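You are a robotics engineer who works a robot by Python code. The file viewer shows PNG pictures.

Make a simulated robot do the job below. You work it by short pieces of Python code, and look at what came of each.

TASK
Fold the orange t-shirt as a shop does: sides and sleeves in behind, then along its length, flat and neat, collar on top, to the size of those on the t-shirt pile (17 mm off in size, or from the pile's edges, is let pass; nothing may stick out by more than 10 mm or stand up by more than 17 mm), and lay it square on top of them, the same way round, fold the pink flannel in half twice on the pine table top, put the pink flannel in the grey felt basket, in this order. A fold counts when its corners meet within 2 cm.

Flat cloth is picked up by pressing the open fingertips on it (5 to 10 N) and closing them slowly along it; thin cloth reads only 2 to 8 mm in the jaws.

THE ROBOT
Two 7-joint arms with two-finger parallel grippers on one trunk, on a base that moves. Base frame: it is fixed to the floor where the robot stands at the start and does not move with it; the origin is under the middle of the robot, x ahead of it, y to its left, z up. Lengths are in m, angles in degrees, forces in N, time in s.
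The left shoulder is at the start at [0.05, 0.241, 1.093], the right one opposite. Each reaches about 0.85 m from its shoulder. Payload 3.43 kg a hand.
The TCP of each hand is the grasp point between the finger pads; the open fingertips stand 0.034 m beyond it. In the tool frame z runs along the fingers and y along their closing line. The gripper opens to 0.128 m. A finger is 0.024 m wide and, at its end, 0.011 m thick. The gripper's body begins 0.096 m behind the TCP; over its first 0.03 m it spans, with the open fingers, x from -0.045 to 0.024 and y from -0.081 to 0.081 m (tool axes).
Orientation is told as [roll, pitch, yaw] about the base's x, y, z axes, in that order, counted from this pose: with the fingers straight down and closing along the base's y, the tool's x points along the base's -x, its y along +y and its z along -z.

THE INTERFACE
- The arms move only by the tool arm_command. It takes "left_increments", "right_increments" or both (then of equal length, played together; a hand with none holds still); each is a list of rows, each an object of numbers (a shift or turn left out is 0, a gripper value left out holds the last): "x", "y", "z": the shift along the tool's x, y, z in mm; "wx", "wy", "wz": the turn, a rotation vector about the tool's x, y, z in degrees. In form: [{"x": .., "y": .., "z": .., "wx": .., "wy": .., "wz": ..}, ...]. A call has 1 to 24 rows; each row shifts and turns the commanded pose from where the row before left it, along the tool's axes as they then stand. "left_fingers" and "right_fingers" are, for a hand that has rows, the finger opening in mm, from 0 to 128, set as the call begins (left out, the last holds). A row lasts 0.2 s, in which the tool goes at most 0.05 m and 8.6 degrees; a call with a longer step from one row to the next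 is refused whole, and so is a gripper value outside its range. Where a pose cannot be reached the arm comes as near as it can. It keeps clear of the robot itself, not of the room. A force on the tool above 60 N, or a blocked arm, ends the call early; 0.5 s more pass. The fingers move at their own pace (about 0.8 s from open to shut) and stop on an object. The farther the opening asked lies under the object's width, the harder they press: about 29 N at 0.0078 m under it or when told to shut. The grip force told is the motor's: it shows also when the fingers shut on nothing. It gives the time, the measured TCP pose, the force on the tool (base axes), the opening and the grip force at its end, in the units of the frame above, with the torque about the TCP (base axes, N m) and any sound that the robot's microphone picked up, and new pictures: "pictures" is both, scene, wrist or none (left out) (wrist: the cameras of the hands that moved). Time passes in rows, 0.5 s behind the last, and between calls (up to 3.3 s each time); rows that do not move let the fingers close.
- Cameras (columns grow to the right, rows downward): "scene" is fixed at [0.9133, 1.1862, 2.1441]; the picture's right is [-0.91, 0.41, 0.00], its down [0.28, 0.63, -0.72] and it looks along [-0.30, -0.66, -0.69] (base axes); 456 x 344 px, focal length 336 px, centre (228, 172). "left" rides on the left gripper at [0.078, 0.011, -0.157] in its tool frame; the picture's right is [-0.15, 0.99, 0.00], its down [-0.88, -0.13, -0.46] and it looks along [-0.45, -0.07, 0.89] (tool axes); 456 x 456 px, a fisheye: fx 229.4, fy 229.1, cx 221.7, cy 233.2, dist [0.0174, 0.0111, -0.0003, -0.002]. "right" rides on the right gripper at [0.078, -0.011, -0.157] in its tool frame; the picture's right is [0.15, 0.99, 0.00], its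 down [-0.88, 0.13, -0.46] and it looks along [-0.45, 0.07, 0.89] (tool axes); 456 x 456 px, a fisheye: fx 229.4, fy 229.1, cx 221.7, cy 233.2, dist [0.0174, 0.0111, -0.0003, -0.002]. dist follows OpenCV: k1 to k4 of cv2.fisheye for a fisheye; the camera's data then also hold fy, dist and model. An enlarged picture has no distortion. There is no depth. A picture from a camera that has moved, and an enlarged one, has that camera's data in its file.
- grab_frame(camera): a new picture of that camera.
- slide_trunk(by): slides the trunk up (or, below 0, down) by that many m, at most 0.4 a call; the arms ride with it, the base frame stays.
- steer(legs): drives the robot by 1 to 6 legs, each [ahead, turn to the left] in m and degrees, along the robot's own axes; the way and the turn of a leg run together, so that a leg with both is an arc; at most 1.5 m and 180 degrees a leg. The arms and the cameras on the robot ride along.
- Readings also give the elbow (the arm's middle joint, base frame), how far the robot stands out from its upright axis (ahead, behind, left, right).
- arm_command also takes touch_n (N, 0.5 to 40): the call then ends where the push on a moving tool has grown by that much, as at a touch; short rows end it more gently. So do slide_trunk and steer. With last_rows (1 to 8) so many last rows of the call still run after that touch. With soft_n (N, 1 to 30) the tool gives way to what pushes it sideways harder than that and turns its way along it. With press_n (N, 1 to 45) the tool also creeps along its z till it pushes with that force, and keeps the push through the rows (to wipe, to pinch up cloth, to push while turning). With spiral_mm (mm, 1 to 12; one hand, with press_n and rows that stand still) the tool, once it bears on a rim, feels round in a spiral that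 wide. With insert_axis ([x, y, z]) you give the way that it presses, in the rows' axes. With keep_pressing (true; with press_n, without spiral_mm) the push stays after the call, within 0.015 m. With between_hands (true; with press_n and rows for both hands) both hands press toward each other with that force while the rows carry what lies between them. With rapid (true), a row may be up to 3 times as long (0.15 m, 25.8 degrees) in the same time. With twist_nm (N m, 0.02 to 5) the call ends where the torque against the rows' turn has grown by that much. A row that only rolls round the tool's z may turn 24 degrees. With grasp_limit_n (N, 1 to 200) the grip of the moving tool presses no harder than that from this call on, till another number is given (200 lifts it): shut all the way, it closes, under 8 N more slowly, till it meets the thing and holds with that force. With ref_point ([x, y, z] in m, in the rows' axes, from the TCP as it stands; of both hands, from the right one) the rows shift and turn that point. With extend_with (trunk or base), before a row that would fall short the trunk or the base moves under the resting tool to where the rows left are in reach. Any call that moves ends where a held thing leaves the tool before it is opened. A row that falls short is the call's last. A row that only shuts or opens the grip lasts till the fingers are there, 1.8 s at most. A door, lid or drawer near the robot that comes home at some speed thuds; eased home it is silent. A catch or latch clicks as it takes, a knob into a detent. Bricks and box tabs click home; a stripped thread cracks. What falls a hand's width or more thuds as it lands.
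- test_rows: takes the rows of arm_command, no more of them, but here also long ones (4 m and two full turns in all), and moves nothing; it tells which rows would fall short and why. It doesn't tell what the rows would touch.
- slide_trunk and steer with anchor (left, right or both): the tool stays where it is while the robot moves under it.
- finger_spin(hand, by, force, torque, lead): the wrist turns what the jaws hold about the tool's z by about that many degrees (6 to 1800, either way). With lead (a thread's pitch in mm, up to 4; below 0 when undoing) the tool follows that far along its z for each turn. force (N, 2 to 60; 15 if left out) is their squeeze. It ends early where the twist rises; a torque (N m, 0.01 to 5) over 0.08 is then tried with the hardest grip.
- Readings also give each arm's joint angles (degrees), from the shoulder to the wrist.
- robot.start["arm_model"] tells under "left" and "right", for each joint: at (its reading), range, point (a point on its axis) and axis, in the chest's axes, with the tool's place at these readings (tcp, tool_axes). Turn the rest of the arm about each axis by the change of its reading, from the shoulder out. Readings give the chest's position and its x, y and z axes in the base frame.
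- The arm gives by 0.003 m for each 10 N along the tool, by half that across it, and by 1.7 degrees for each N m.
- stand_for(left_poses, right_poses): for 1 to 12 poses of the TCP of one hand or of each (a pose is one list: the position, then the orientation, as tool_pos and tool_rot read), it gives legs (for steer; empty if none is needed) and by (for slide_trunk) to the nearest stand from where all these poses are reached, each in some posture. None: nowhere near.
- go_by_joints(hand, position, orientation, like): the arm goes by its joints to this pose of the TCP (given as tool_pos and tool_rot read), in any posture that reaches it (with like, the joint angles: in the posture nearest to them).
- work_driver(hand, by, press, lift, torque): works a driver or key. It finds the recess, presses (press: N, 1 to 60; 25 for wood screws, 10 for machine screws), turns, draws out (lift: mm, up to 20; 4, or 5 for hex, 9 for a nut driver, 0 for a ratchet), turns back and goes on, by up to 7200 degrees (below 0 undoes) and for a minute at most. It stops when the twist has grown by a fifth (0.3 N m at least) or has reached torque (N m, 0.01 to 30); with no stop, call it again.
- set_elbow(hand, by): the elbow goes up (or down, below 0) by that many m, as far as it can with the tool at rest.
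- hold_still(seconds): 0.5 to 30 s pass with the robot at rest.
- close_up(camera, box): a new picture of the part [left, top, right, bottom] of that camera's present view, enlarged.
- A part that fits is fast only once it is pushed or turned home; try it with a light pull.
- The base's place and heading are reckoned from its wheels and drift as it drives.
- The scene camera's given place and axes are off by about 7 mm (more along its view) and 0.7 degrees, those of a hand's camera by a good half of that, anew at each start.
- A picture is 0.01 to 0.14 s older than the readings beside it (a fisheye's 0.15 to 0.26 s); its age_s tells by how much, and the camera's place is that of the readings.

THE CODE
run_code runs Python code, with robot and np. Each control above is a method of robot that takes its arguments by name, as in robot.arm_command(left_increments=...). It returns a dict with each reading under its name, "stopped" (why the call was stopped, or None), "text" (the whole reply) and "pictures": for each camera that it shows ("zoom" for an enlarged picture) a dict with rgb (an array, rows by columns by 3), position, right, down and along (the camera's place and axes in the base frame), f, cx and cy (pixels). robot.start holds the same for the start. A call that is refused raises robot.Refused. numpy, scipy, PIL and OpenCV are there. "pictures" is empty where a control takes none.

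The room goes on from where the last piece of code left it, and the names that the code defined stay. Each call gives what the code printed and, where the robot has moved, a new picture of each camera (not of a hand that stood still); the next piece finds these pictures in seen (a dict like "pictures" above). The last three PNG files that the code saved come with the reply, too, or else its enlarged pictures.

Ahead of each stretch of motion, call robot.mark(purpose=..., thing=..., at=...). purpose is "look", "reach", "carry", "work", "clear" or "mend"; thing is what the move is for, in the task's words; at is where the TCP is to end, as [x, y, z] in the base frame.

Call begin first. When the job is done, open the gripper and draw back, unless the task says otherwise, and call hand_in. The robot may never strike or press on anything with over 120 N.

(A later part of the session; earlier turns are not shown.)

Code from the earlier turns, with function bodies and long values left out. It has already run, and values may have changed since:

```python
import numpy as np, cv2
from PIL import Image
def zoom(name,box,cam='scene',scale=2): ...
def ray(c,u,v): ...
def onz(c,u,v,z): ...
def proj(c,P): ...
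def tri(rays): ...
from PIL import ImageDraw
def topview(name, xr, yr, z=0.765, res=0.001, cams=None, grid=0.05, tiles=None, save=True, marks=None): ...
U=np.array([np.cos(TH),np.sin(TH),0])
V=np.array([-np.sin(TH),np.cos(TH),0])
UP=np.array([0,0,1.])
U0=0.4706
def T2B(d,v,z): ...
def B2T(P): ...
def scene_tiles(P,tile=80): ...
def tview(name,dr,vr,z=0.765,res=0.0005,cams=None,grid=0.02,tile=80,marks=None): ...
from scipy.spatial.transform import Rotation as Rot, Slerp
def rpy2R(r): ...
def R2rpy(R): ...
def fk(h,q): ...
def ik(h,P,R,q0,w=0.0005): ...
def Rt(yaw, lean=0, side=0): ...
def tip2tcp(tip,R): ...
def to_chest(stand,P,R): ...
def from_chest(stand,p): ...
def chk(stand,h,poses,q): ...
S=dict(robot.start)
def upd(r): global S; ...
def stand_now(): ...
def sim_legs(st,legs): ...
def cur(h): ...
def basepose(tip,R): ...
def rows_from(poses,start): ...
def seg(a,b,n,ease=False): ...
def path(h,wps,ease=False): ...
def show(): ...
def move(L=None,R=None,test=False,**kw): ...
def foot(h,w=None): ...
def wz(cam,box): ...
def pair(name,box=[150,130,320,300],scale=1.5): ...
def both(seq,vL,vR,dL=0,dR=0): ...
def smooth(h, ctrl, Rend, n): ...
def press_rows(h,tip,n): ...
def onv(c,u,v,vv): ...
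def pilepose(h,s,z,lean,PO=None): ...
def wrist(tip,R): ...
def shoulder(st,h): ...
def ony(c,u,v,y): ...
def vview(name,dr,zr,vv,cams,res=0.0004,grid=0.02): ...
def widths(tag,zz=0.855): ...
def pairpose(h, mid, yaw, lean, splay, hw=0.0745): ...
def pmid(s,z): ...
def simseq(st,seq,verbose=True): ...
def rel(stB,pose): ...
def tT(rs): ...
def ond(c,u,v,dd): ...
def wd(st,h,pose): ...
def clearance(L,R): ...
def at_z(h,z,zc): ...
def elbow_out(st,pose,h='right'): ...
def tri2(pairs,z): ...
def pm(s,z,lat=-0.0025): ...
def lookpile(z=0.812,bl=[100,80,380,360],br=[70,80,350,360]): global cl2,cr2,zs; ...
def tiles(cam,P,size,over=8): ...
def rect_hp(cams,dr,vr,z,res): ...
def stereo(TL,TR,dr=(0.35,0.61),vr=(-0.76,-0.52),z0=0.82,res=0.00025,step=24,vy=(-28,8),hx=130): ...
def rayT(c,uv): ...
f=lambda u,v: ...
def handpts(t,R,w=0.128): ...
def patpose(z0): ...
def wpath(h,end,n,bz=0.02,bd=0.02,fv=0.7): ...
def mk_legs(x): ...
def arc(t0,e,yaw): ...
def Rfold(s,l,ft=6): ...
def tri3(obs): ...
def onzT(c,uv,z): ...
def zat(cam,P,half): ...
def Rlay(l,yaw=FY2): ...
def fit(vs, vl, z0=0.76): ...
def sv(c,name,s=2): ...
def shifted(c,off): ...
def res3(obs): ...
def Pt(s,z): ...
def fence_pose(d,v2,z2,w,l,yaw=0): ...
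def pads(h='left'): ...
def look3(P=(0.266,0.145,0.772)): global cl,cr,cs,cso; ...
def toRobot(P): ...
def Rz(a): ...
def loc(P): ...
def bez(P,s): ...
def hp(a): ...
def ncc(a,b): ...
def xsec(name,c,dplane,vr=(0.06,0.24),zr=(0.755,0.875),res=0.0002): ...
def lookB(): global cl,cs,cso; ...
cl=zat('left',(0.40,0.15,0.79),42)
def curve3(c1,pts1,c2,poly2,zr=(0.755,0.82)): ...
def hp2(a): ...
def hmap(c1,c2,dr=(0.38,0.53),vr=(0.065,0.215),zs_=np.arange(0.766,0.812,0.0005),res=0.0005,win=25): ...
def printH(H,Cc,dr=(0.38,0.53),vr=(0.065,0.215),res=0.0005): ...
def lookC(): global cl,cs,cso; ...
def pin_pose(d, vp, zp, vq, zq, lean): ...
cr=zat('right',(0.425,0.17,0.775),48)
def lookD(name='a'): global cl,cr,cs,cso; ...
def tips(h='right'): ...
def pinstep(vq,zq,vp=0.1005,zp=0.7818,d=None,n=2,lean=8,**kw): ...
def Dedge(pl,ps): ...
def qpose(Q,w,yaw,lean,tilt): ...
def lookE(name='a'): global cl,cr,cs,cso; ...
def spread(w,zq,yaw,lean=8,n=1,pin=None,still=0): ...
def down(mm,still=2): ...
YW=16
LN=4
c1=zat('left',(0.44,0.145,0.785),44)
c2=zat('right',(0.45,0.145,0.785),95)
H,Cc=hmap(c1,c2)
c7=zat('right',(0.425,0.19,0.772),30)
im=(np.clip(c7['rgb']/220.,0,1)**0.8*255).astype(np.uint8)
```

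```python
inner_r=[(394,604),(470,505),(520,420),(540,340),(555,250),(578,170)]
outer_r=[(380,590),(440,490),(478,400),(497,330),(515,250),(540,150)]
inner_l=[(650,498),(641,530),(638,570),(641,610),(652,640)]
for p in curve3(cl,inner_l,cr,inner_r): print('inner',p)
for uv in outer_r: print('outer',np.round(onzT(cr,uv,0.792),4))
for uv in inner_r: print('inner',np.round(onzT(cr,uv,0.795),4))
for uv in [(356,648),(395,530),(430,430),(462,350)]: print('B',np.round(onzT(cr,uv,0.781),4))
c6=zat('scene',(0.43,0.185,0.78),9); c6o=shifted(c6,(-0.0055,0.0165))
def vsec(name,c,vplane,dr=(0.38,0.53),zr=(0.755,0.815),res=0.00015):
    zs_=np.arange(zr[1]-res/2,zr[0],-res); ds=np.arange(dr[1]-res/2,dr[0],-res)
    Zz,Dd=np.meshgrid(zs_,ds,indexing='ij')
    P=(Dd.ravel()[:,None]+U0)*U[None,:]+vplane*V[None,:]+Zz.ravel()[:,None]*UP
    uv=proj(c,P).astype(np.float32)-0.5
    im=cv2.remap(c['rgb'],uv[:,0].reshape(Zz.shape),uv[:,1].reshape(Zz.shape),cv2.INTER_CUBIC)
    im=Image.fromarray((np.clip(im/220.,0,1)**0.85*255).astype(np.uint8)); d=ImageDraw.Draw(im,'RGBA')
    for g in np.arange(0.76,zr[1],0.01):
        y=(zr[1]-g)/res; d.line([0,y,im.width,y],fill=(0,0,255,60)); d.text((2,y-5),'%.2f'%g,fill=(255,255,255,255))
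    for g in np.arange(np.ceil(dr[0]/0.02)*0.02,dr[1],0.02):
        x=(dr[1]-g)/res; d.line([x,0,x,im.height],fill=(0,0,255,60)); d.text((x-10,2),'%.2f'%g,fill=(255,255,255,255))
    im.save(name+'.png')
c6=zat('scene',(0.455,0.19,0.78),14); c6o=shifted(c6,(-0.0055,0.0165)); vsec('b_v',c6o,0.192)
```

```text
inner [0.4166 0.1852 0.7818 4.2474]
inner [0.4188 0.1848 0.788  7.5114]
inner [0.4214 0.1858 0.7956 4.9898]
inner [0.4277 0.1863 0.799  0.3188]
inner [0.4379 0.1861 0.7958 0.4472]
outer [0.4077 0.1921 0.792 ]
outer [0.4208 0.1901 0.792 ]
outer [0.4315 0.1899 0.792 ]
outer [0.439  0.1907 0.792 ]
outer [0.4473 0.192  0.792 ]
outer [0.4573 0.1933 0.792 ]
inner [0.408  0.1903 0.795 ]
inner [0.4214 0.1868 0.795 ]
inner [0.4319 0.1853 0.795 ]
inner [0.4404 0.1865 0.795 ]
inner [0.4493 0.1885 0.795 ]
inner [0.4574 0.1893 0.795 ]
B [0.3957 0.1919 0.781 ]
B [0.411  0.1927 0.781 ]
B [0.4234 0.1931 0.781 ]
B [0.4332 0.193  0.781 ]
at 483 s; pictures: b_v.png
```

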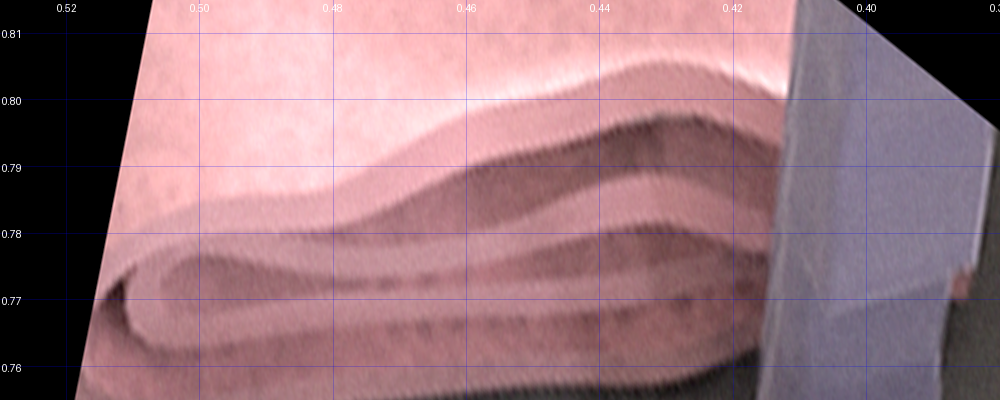

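```python
Rp=Rt(180,5,0); TP=np.array([0.4235,0.1865,0.7882])
robot.mark(purpose='mend',thing='pink flannel',at=basepose(TP,Rp)[0])
t,R=cur('right')
Rm=Slerp([0,1],Rot.from_matrix([R,Rp]))(0.3).as_matrix()
P=path('right',[(t+[0,-0.001,0.012],R,1),(t+[0,0.001,0.042],Rm,2)])
print(wd(stand_now(),'right',(TP,Rp)),clearance([cur('left')],[(TP+[0,0,0.035],Rp)]),clearance([cur('left')],[(TP,Rp)]))
move(R=P)
P=smooth('right',[(0.4235,0.165,0.828),(0.4235,0.1865,0.826),(0.4235,0.1865,0.810)],Rp,5)
move(R=P,right_fingers=24,grasp_limit_n=200); tips()
lookD()
```

```text
0.5878617839029784 [0.068] [0.065]
["right joints allow a turn about the tool's z of: [310.0, -30.0]", 'stops so far: 1']
left tip [0.2622 0.2505 0.9549] rpy [-17.5 -15.2   5. ] w 0.1096 gf 0.1 F [-0.5, 0.4, 0.4] q [86.0, 0.4, -81.5, 62.1, 89.8, -73.8, 29.0] elb [-0.088  0.443  1.177]
right tip [0.4237 0.1563 0.8198] rpy [   2.2    4.5 -169.4] w 0.1042 gf 0.0 F [-0.1, -1.3, 0.7] q [75.1, 28.6, -80.2, 50.3, 73.5, -82.1, -134.7] elb [ 0.215 -0.071  1.126]
stand [-0.262  0.058 33.9    1.195] clock 484.0
["right joints allow a turn about the tool's z of: [300.0, -40.0]", 'stops so far: 1']
left tip [0.2622 0.2503 0.955 ] rpy [-17.5 -15.2   5. ] w 0.1096 gf 0.1 F [-0.7, -0.1, 0.9] q [86.0, 0.4, -81.5, 62.1, 89.8, -73.8, 29.0] elb [-0.088  0.443  1.177]
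right tip [0.423 0.187 0.81 ] rpy [ 1.000e-01  4.600e+00 -1.798e+02] w 0.0245 gf 0.0 F [-0.3, 0.8, 0.0] q [74.6, 22.4, -78.8, 42.1, 72.8, -80.2, -126.5] elb [ 0.208 -0.039  1.121]
stand [-0.262  0.058 33.9    1.195] clock 485.5
pads [0.4231 0.1747 0.81  ] [0.423  0.1992 0.81  ]
at 485 s; pictures: scene, right, a_l.png, a_s.png, a_r.png
```

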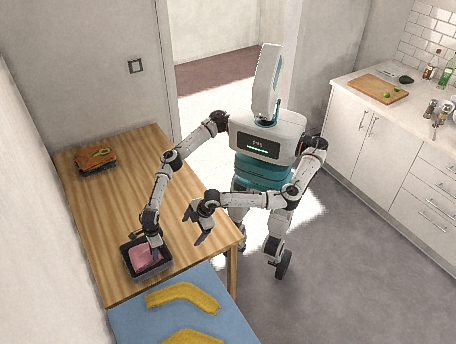

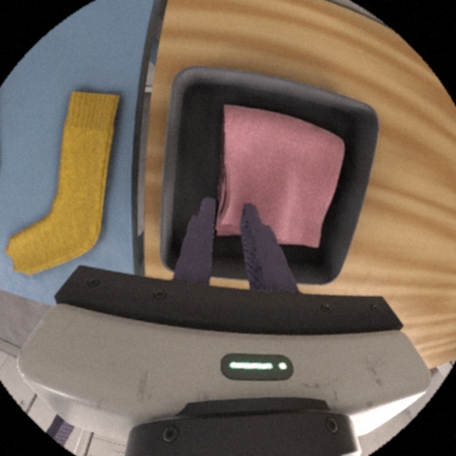

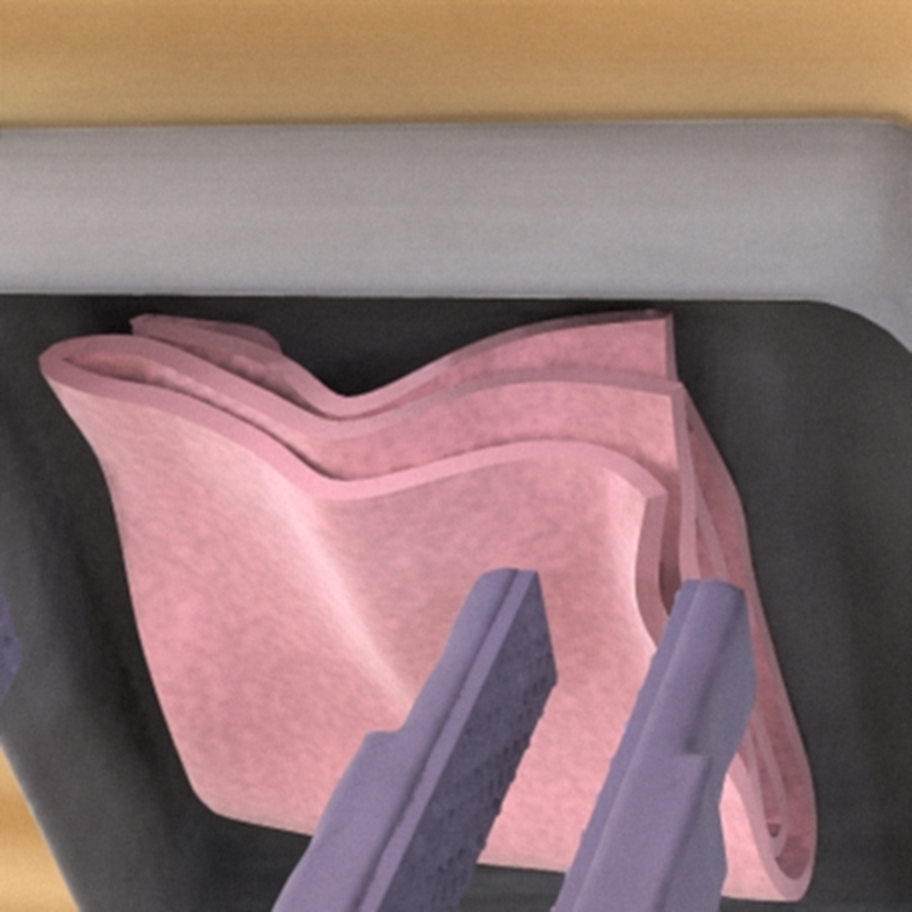

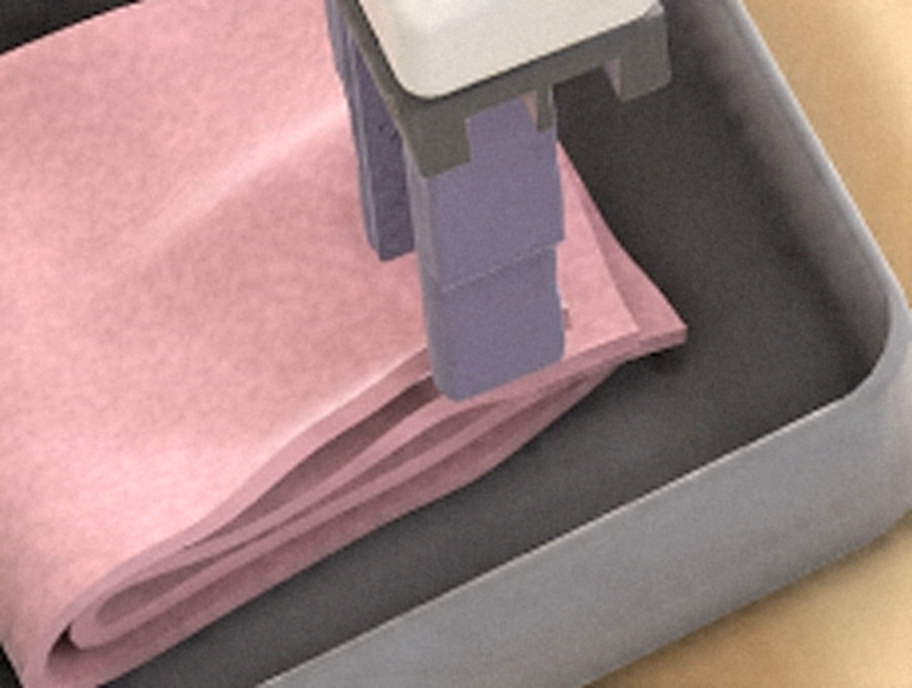

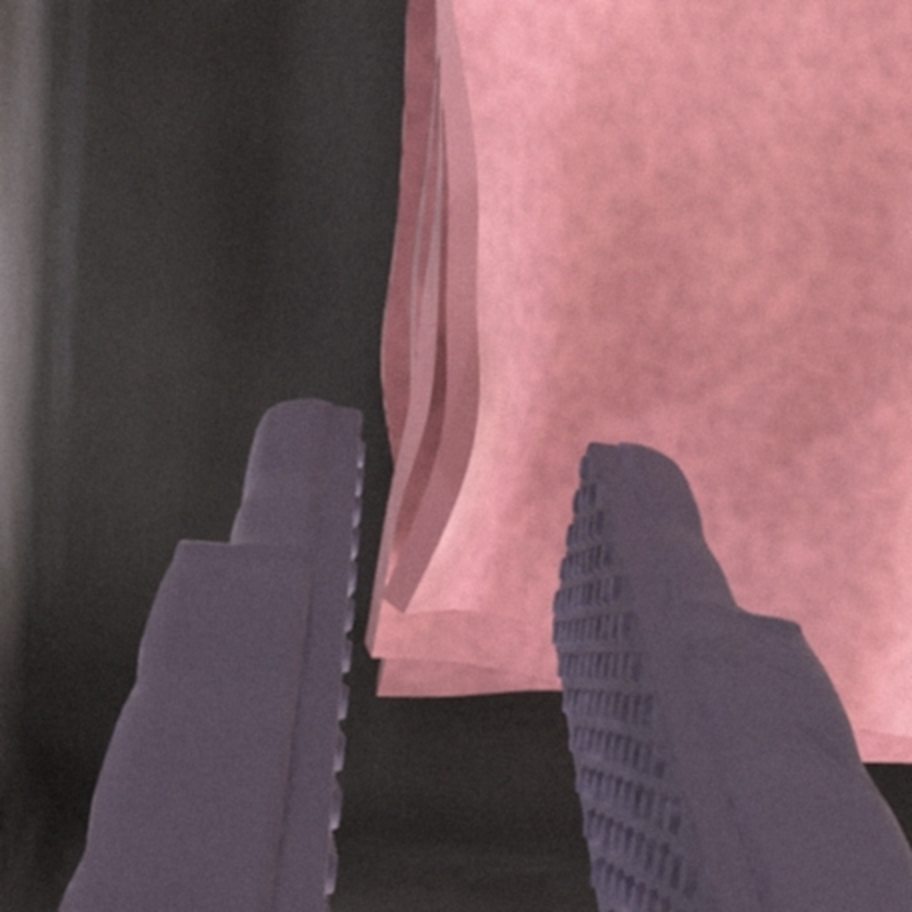

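```python
TP=np.array([0.4235,0.1862,0.7880])
move(R=path('right',[(TP,Rp,4)],ease=True))
upd(robot.arm_command(right_increments=[dict(x=0)],right_fingers=0,grasp_limit_n=12)); tips(); print(S['right_gripper_width'],S['right_grip_force'],S['right_contact_force'])
lookD()
```

```text
["right joints allow a turn about the tool's z of: [300.0, -40.0]", 'stops so far: 1']
left tip [0.2622 0.2505 0.9549] rpy [-17.5 -15.2   5. ] w 0.1096 gf 0.1 F [-0.7, -0.1, 1.0] q [86.0, 0.4, -81.5, 62.1, 89.8, -73.7, 29.0] elb [-0.088  0.443  1.177]
right tip [0.4239 0.1865 0.7881] rpy [   0.     5.3 -179.8] w 0.0245 gf 0.1 F [1.1, -0.7, 2.1] q [72.6, 21.7, -78.9, 40.8, 71.7, -77.4, -126.8] elb [ 0.204 -0.036  1.11 ]
stand [-0.262  0.058 33.9    1.195] clock 486.5
pads [0.424  0.1849 0.7882] [0.424  0.1878 0.7882]
0.0029 12.6 [-0.1, -0.6, 1.9]
at 489 s; pictures: scene, right, a_l.png, a_s.png, a_r.png
```

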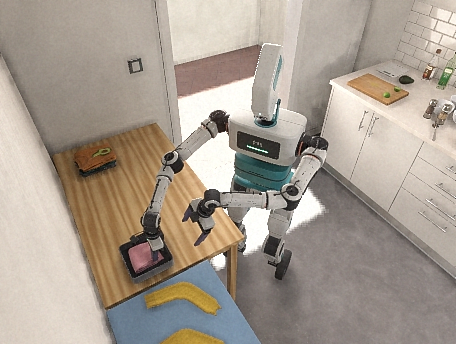

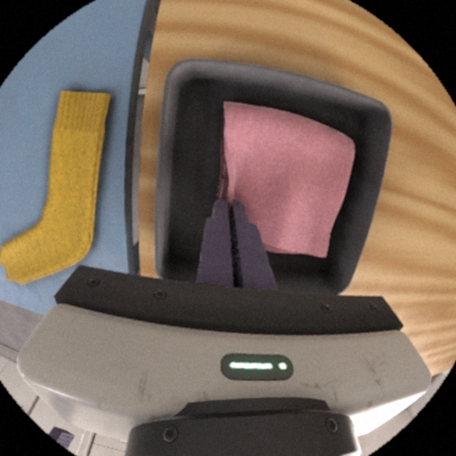

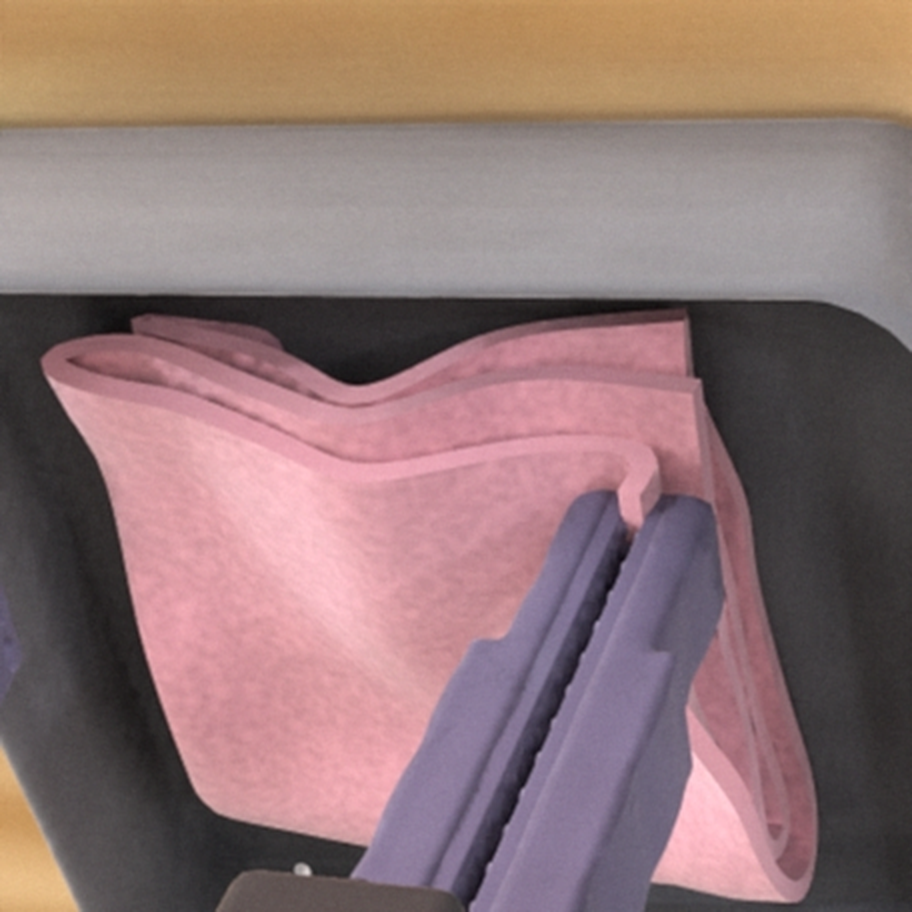

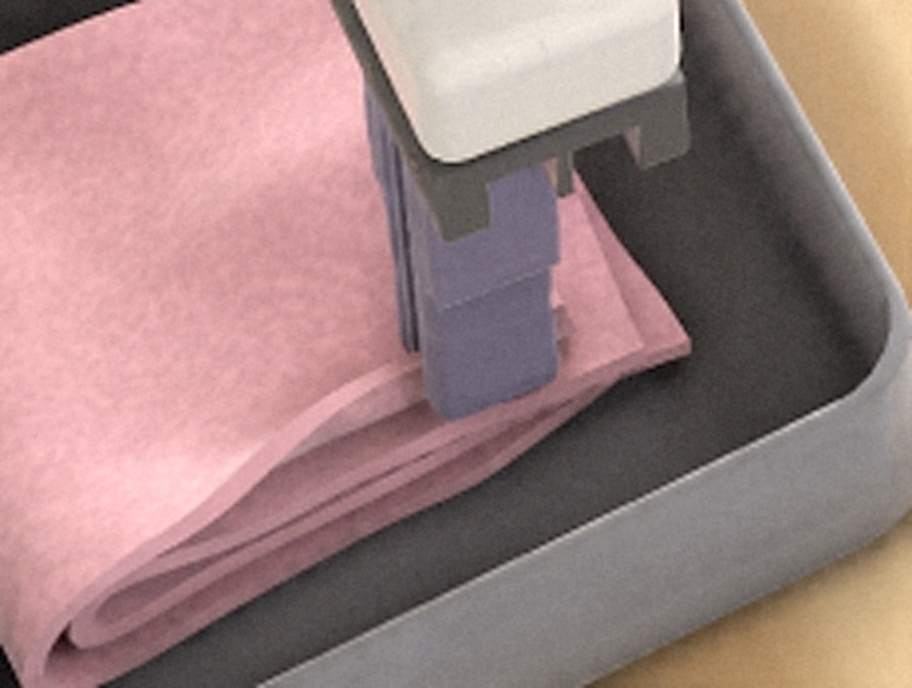

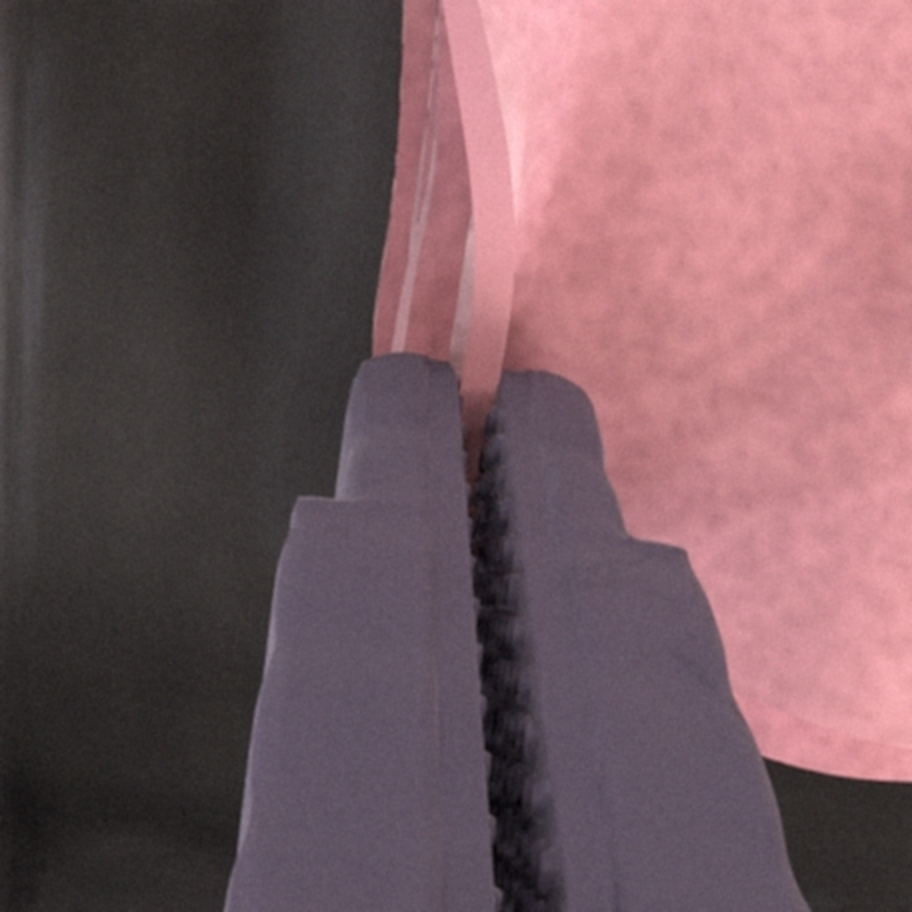

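```python
t,R=cur('right'); E=t+[-0.0135,-0.002,0.0005]
robot.mark(purpose='mend',thing='pink flannel',at=basepose(E,R)[0])
P=smooth('right',[t+[0,0,0.009],E+[-0.001,0,0.009],E],R,6)
move(R=P); tips()
lookD()
```

```text
["right joints allow a turn about the tool's z of: [300.0, -50.0]", 'stops so far: 1']
left tip [0.2622 0.2505 0.9549] rpy [-17.5 -15.2   5. ] w 0.1096 gf 0.0 F [-0.7, -0.1, 0.9] q [86.0, 0.4, -81.5, 62.1, 89.8, -73.7, 29.0] elb [-0.088  0.443  1.177]
right tip [0.4104 0.1844 0.7887] rpy [-1.000e-01  5.300e+00  1.797e+02] w 0.0029 gf 12.2 F [-0.1, -0.9, 1.8] q [71.7, 24.7, -78.9, 48.0, 70.9, -78.4, -122.1] elb [ 0.207 -0.053  1.108]
stand [-0.262  0.058 33.9    1.195] clock 490.1
pads [0.4104 0.183  0.7887] [0.4105 0.1859 0.7887]
at 490 s; pictures: scene, right, a_l.png, a_s.png, a_r.png
```

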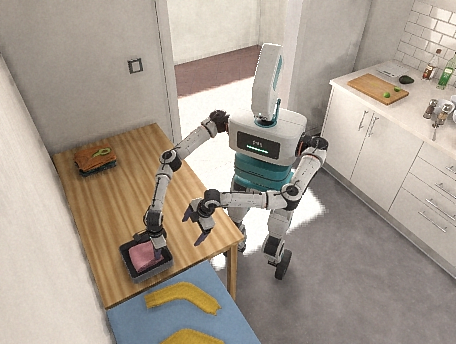

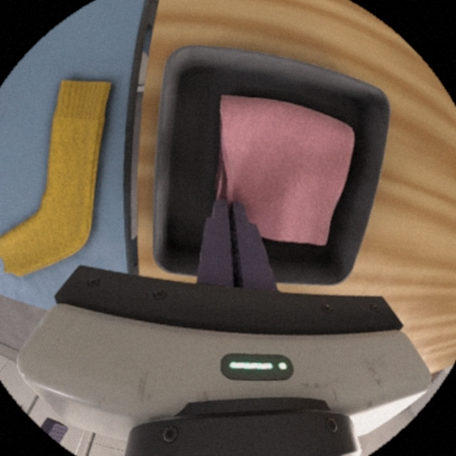

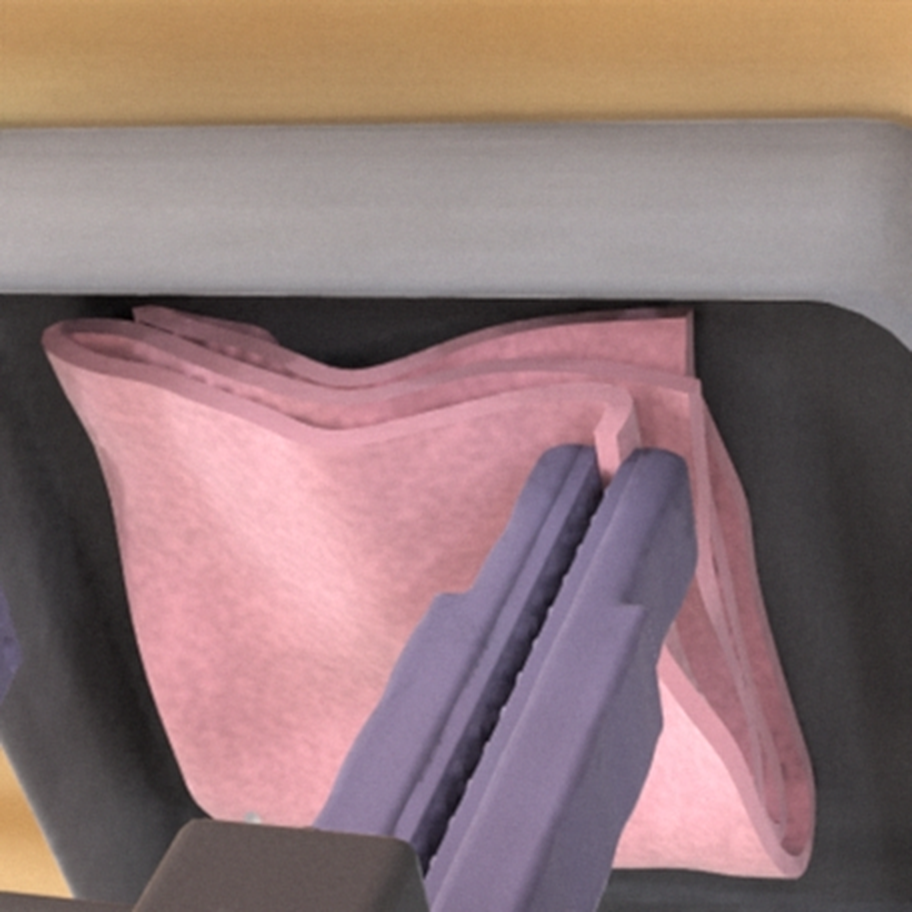

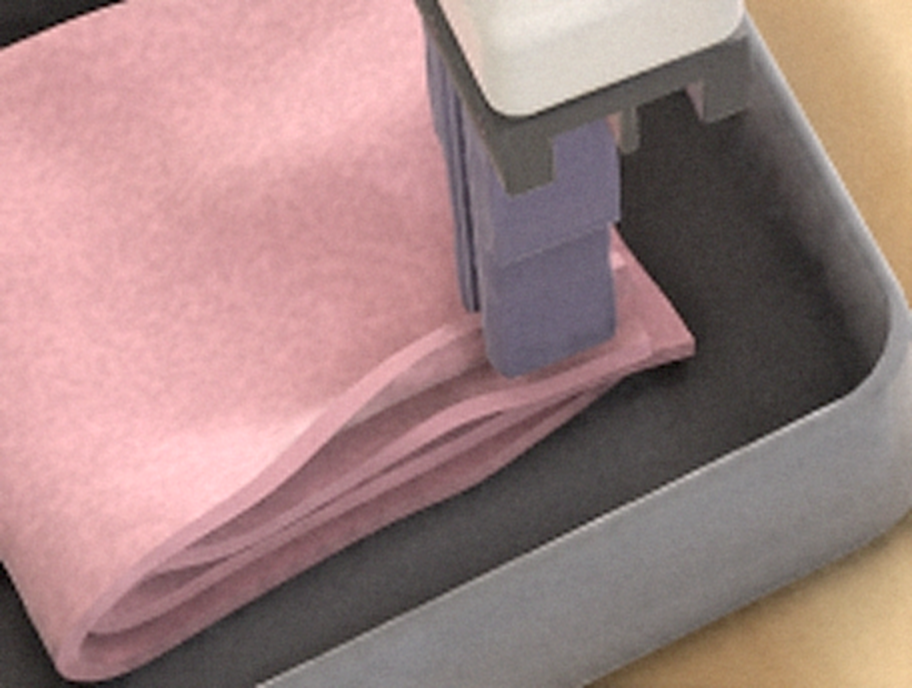

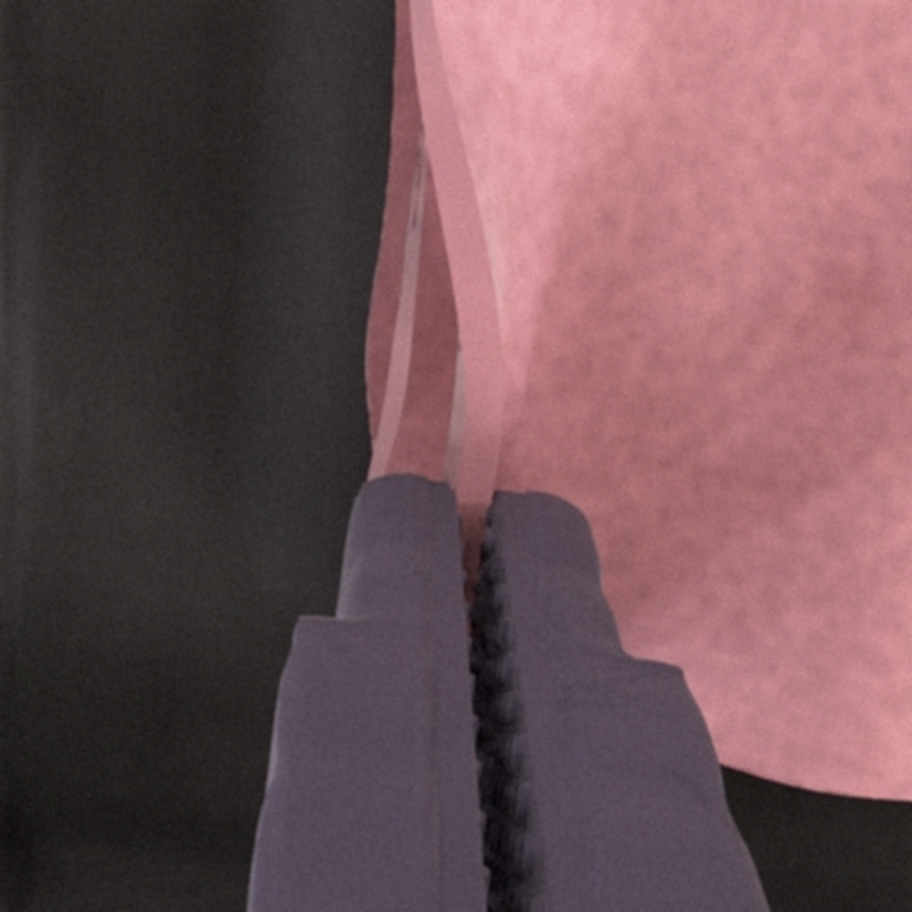

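```python
t,R=cur('right')
robot.mark(purpose='mend',thing='pink flannel',at=basepose(t+[0,0.006,0.022],R)[0])
P=path('right',[(t+[0,0.002,0],R,1),(t+[0,0.005,0.001],R,2),(t+[-0.003,0.007,0.022],R,3)])
move(R=P,right_fingers=24); tips()
lookD()
```

```text
["right joints allow a turn about the tool's z of: [300.0, -50.0]", 'stops so far: 1']
left tip [0.2621 0.2503 0.955 ] rpy [-17.5 -15.2   5. ] w 0.1096 gf 0.1 F [-0.8, -0.2, 1.0] q [86.0, 0.4, -81.5, 62.1, 89.8, -73.7, 28.9] elb [-0.088  0.443  1.177]
right tip [0.4074 0.191  0.811 ] rpy [-1.000e-01  5.400e+00  1.796e+02] w 0.0239 gf 0.1 F [0.6, -1.7, 0.2] q [73.4, 24.9, -78.2, 50.2, 70.9, -81.1, -120.6] elb [ 0.21  -0.053  1.116]
stand [-0.262  0.058 33.9    1.195] clock 491.5
pads [0.4073 0.1791 0.8109] [0.4075 0.203  0.811 ]
at 492 s; pictures: scene, right, a_l.png, a_s.png, a_r.png
```

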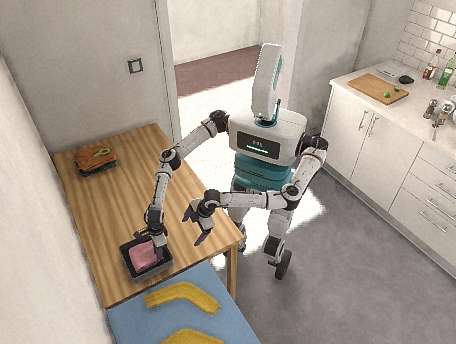

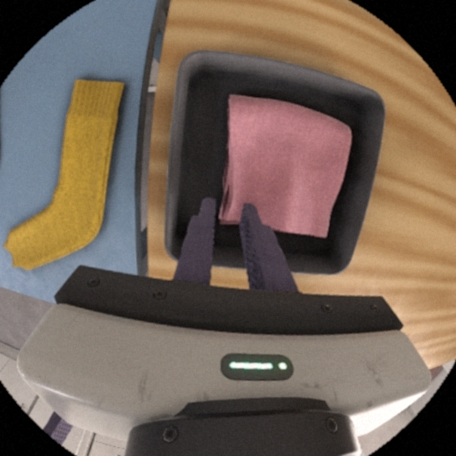

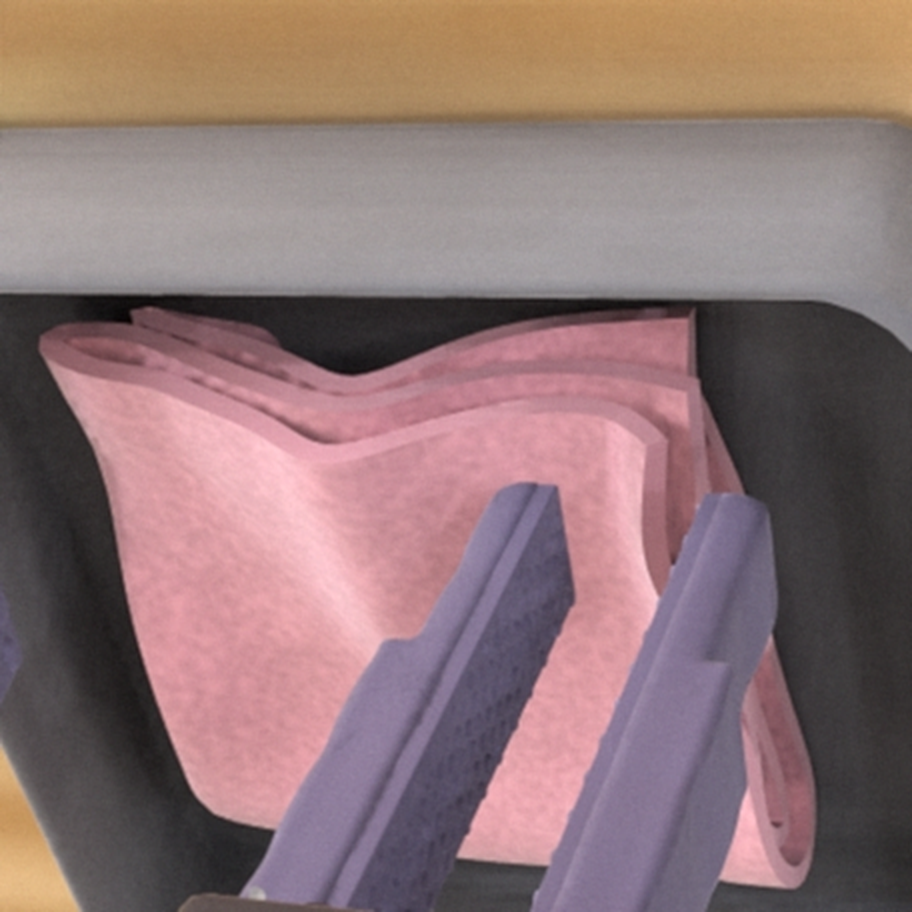

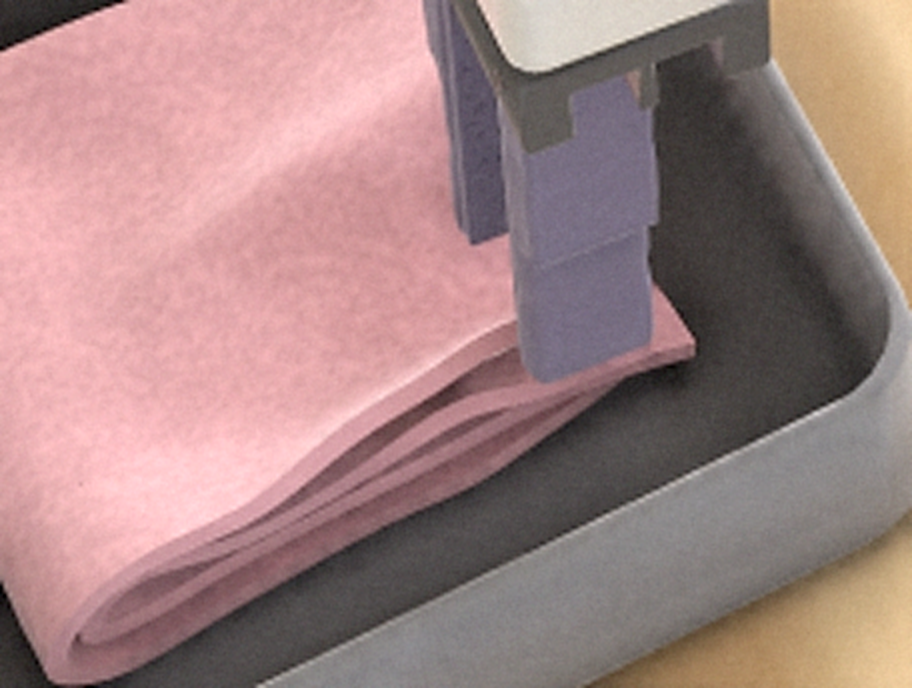

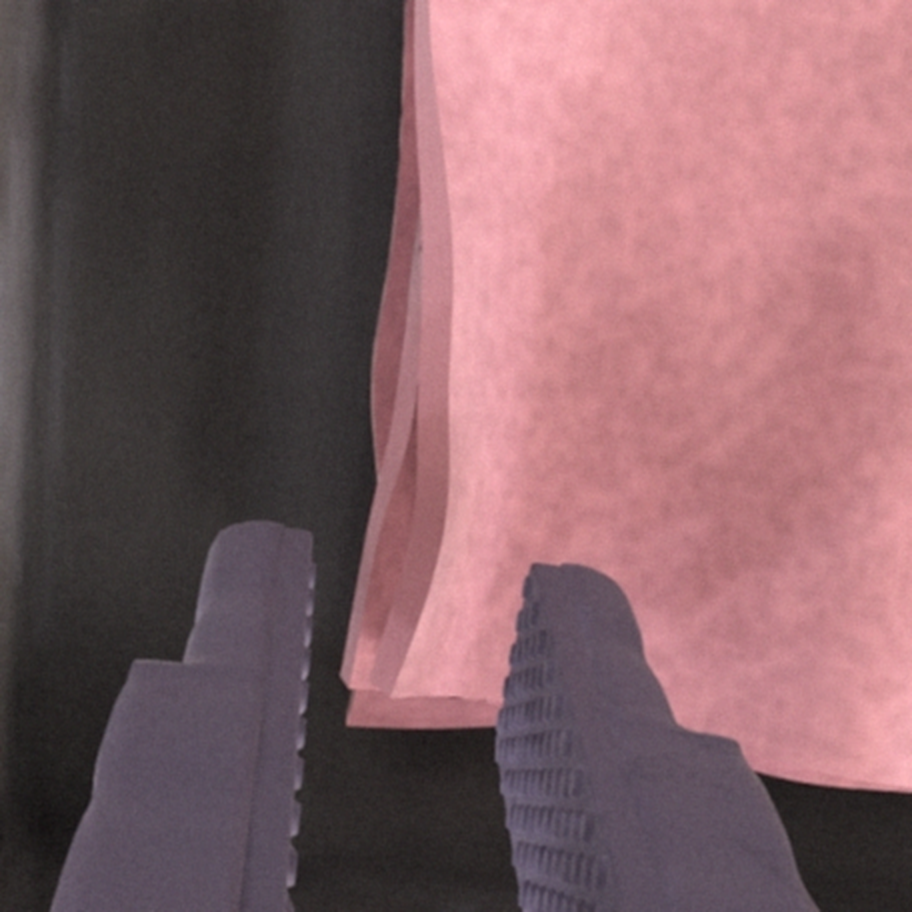

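```python
print('A',res3([(cl,(649,448)),(cr,(391,697))]),'B',res3([(cl,(688,392)),(cr,(350,688))]),'C',res3([(cl,(690,319)),(cr,(347,724))]))
for uv in [(703,395),(720,440),(738,485)]: print('D',np.round(onzT(cl,uv,0.7655),4),np.round(onzT(cl,uv,0.769),4))
for uv in [(405,100),(385,300),(372,390),(378,475)]: print('Dr',np.round(onzT(cr,uv,0.767),4))
for uv in [(391,697),(425,600),(445,510),(450,400),(452,270),(440,150)]: print('lip',np.round(onzT(cr,uv,0.794),4))
c1=zat('left',(0.44,0.145,0.785),44); c2=zat('right',(0.45,0.145,0.785),85)
H,Cc=hmap(c1,c2); printH(H,Cc)
tview('b_t',(0.375,0.53),(0.055,0.22),z=0.778,res=0.0002,cams=[c2])
c6=zat('scene',(0.455,0.19,0.78),14); c6o=shifted(c6,(-0.0055,0.0165)); vsec('b_v',c6o,0.192)
c4=zat('left',(0.40,0.18,0.78),13); sv(c4,'b_l')
```

```text
A (array([0.396 , 0.1905, 0.793 ]), array([0.0002, 0.0002])) B (array([0.3927, 0.1951, 0.7817]), array([0., 0.])) C (array([0.3843, 0.1943, 0.7724]), array([0., 0.]))
D [0.406  0.1924 0.7655] [0.4032 0.1935 0.769 ]
D [0.4161 0.1943 0.7655] [0.4132 0.1954 0.769 ]
D [0.4265 0.1965 0.7655] [0.4235 0.1976 0.769 ]
Dr [0.4671 0.1982 0.767 ]
Dr [0.4422 0.1972 0.767 ]
Dr [0.4303 0.1972 0.767 ]
Dr [0.419  0.1948 0.767 ]
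lip [0.3962 0.1904 0.794 ]
lip [0.4095 0.188  0.794 ]
lip [0.4212 0.1873 0.794 ]
lip [0.4345 0.1888 0.794 ]
lip [0.4494 0.191  0.794 ]
lip [0.4623 0.1945 0.794 ]
      205 195 185 175 165 155 145 135 125 115 105  95  85  75
0.520 766 781   .   .   .   . 779 779   . 803 803 805 780 780
0.510 766 782   .   .   .   . 776   .   .   . 803 805 781 781
0.500   . 789   . 766   .   . 785   .   . 775 801 772   . 778
0.490 794 789   .   .   . 784   .   .   . 779   . 776   . 779
0.480 789 776   . 812 783 783   . 782   .   .   .   .   . 801
0.470 766   .   .   .   .   .   .   .   .   . 808 803   . 790
0.460 809   . 795   . 782   . 804   .   . 782 797 802 790 788
0.450 809 806   . 806 782   .   .   . 776 777 812 804 812 797
0.440 802   .   .   .   .   .   . 802 791 778 808 802 812 798
0.430 801 793 793 783   .   .   . 794 793 783   . 812 799 797
0.420 766 796 793 810 778 778 792 797 792 783   . 802 809 770
0.410 774 780 794 805 767 792 793 798 799 782   . 783 783 773
0.400 774 777 787 801   .   .   . 799 798 793 792 787 786 775
0.390 774 774 784   . 787   . 770 784 766 777 775 789 777 766
at 492 s; pictures: b_t.png, b_v.png, b_l.png
```

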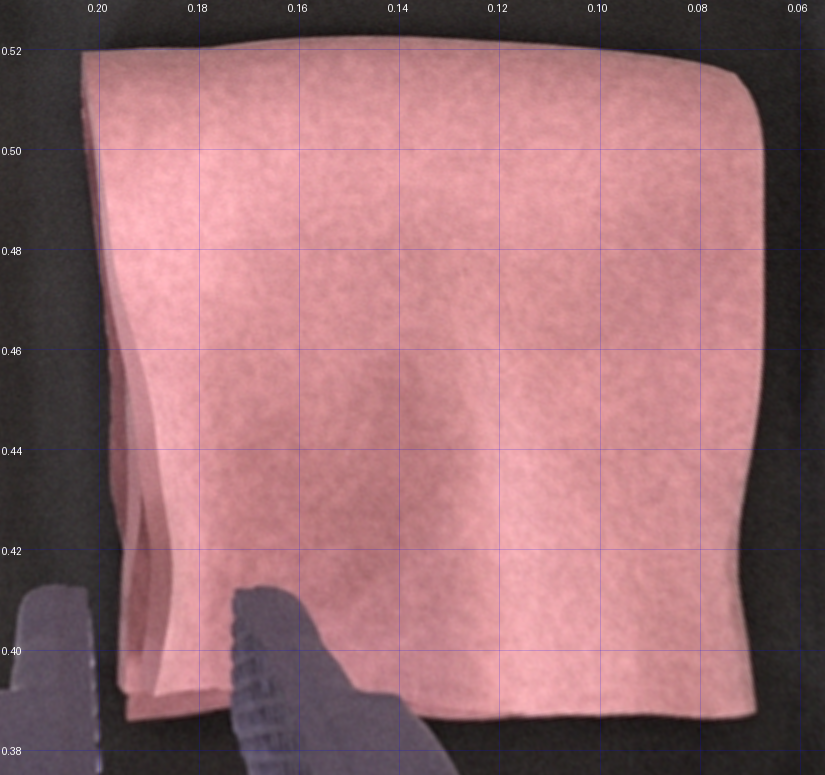

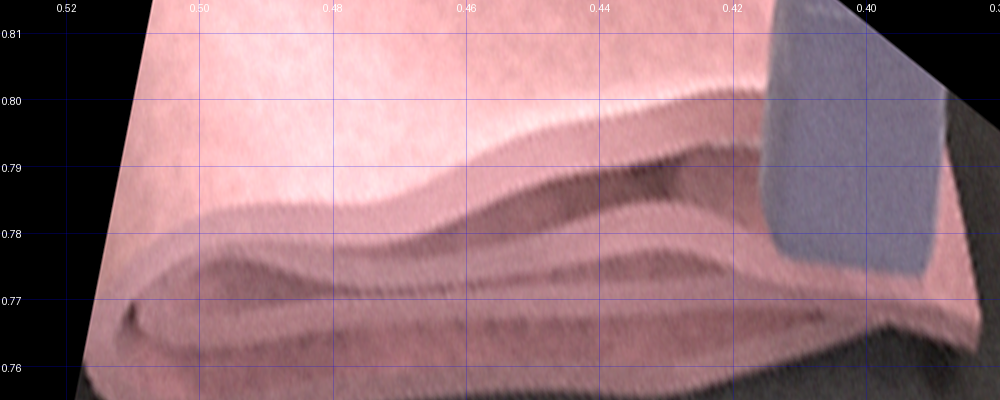

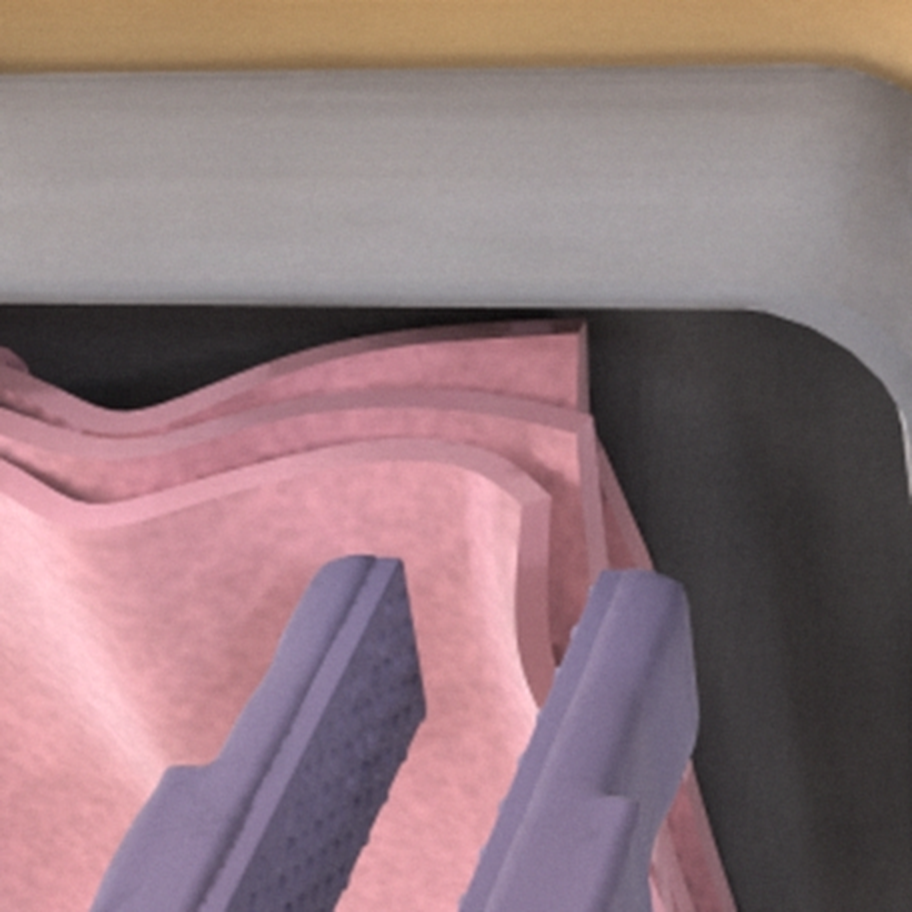

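```python
Rp=Rt(180,5,0); W=0.0125
def tipfor(d,pad,z): return np.array([d,pad+W/2,z])
robot.mark(purpose='mend',thing='pink flannel',at=basepose(tipfor(0.408,0.199,0.7775),Rp)[0])
P=path('right',[(tipfor(0.408,0.189,0.810),Rp,2),(tipfor(0.408,0.1945,0.799),Rp,2),(tipfor(0.4075,0.1975,0.789),Rp,2),(tipfor(0.407,0.199,0.782),Rp,1),(tipfor(0.407,0.199,0.7775),Rp,2)])
P+=[P[-1]]*2
move(R=P,right_fingers=W*1000); tips()
lookD()
```

```text
["right joints allow a turn about the tool's z of: [300.0, -40.0]", 'stops so far: 1']
left tip [0.262  0.2504 0.955 ] rpy [-17.5 -15.2   5. ] w 0.1096 gf 0.0 F [-0.7, -0.1, 0.7] q [86.0, 0.4, -81.5, 62.1, 89.8, -73.7, 29.0] elb [-0.088  0.443  1.177]
right tip [0.4067 0.2052 0.7777] rpy [   0.     4.7 -179.9] w 0.013 gf 0.1 F [0.5, -1.2, 2.7] q [71.3, 19.1, -78.1, 40.2, 70.4, -77.4, -124.7] elb [ 0.198 -0.024  1.103]
stand [-0.262  0.058 33.9    1.195] clock 494.0
pads [0.4067 0.1987 0.7777] [0.4067 0.2117 0.7777]
at 494 s; pictures: scene, right, a_l.png, a_s.png, a_r.png
```

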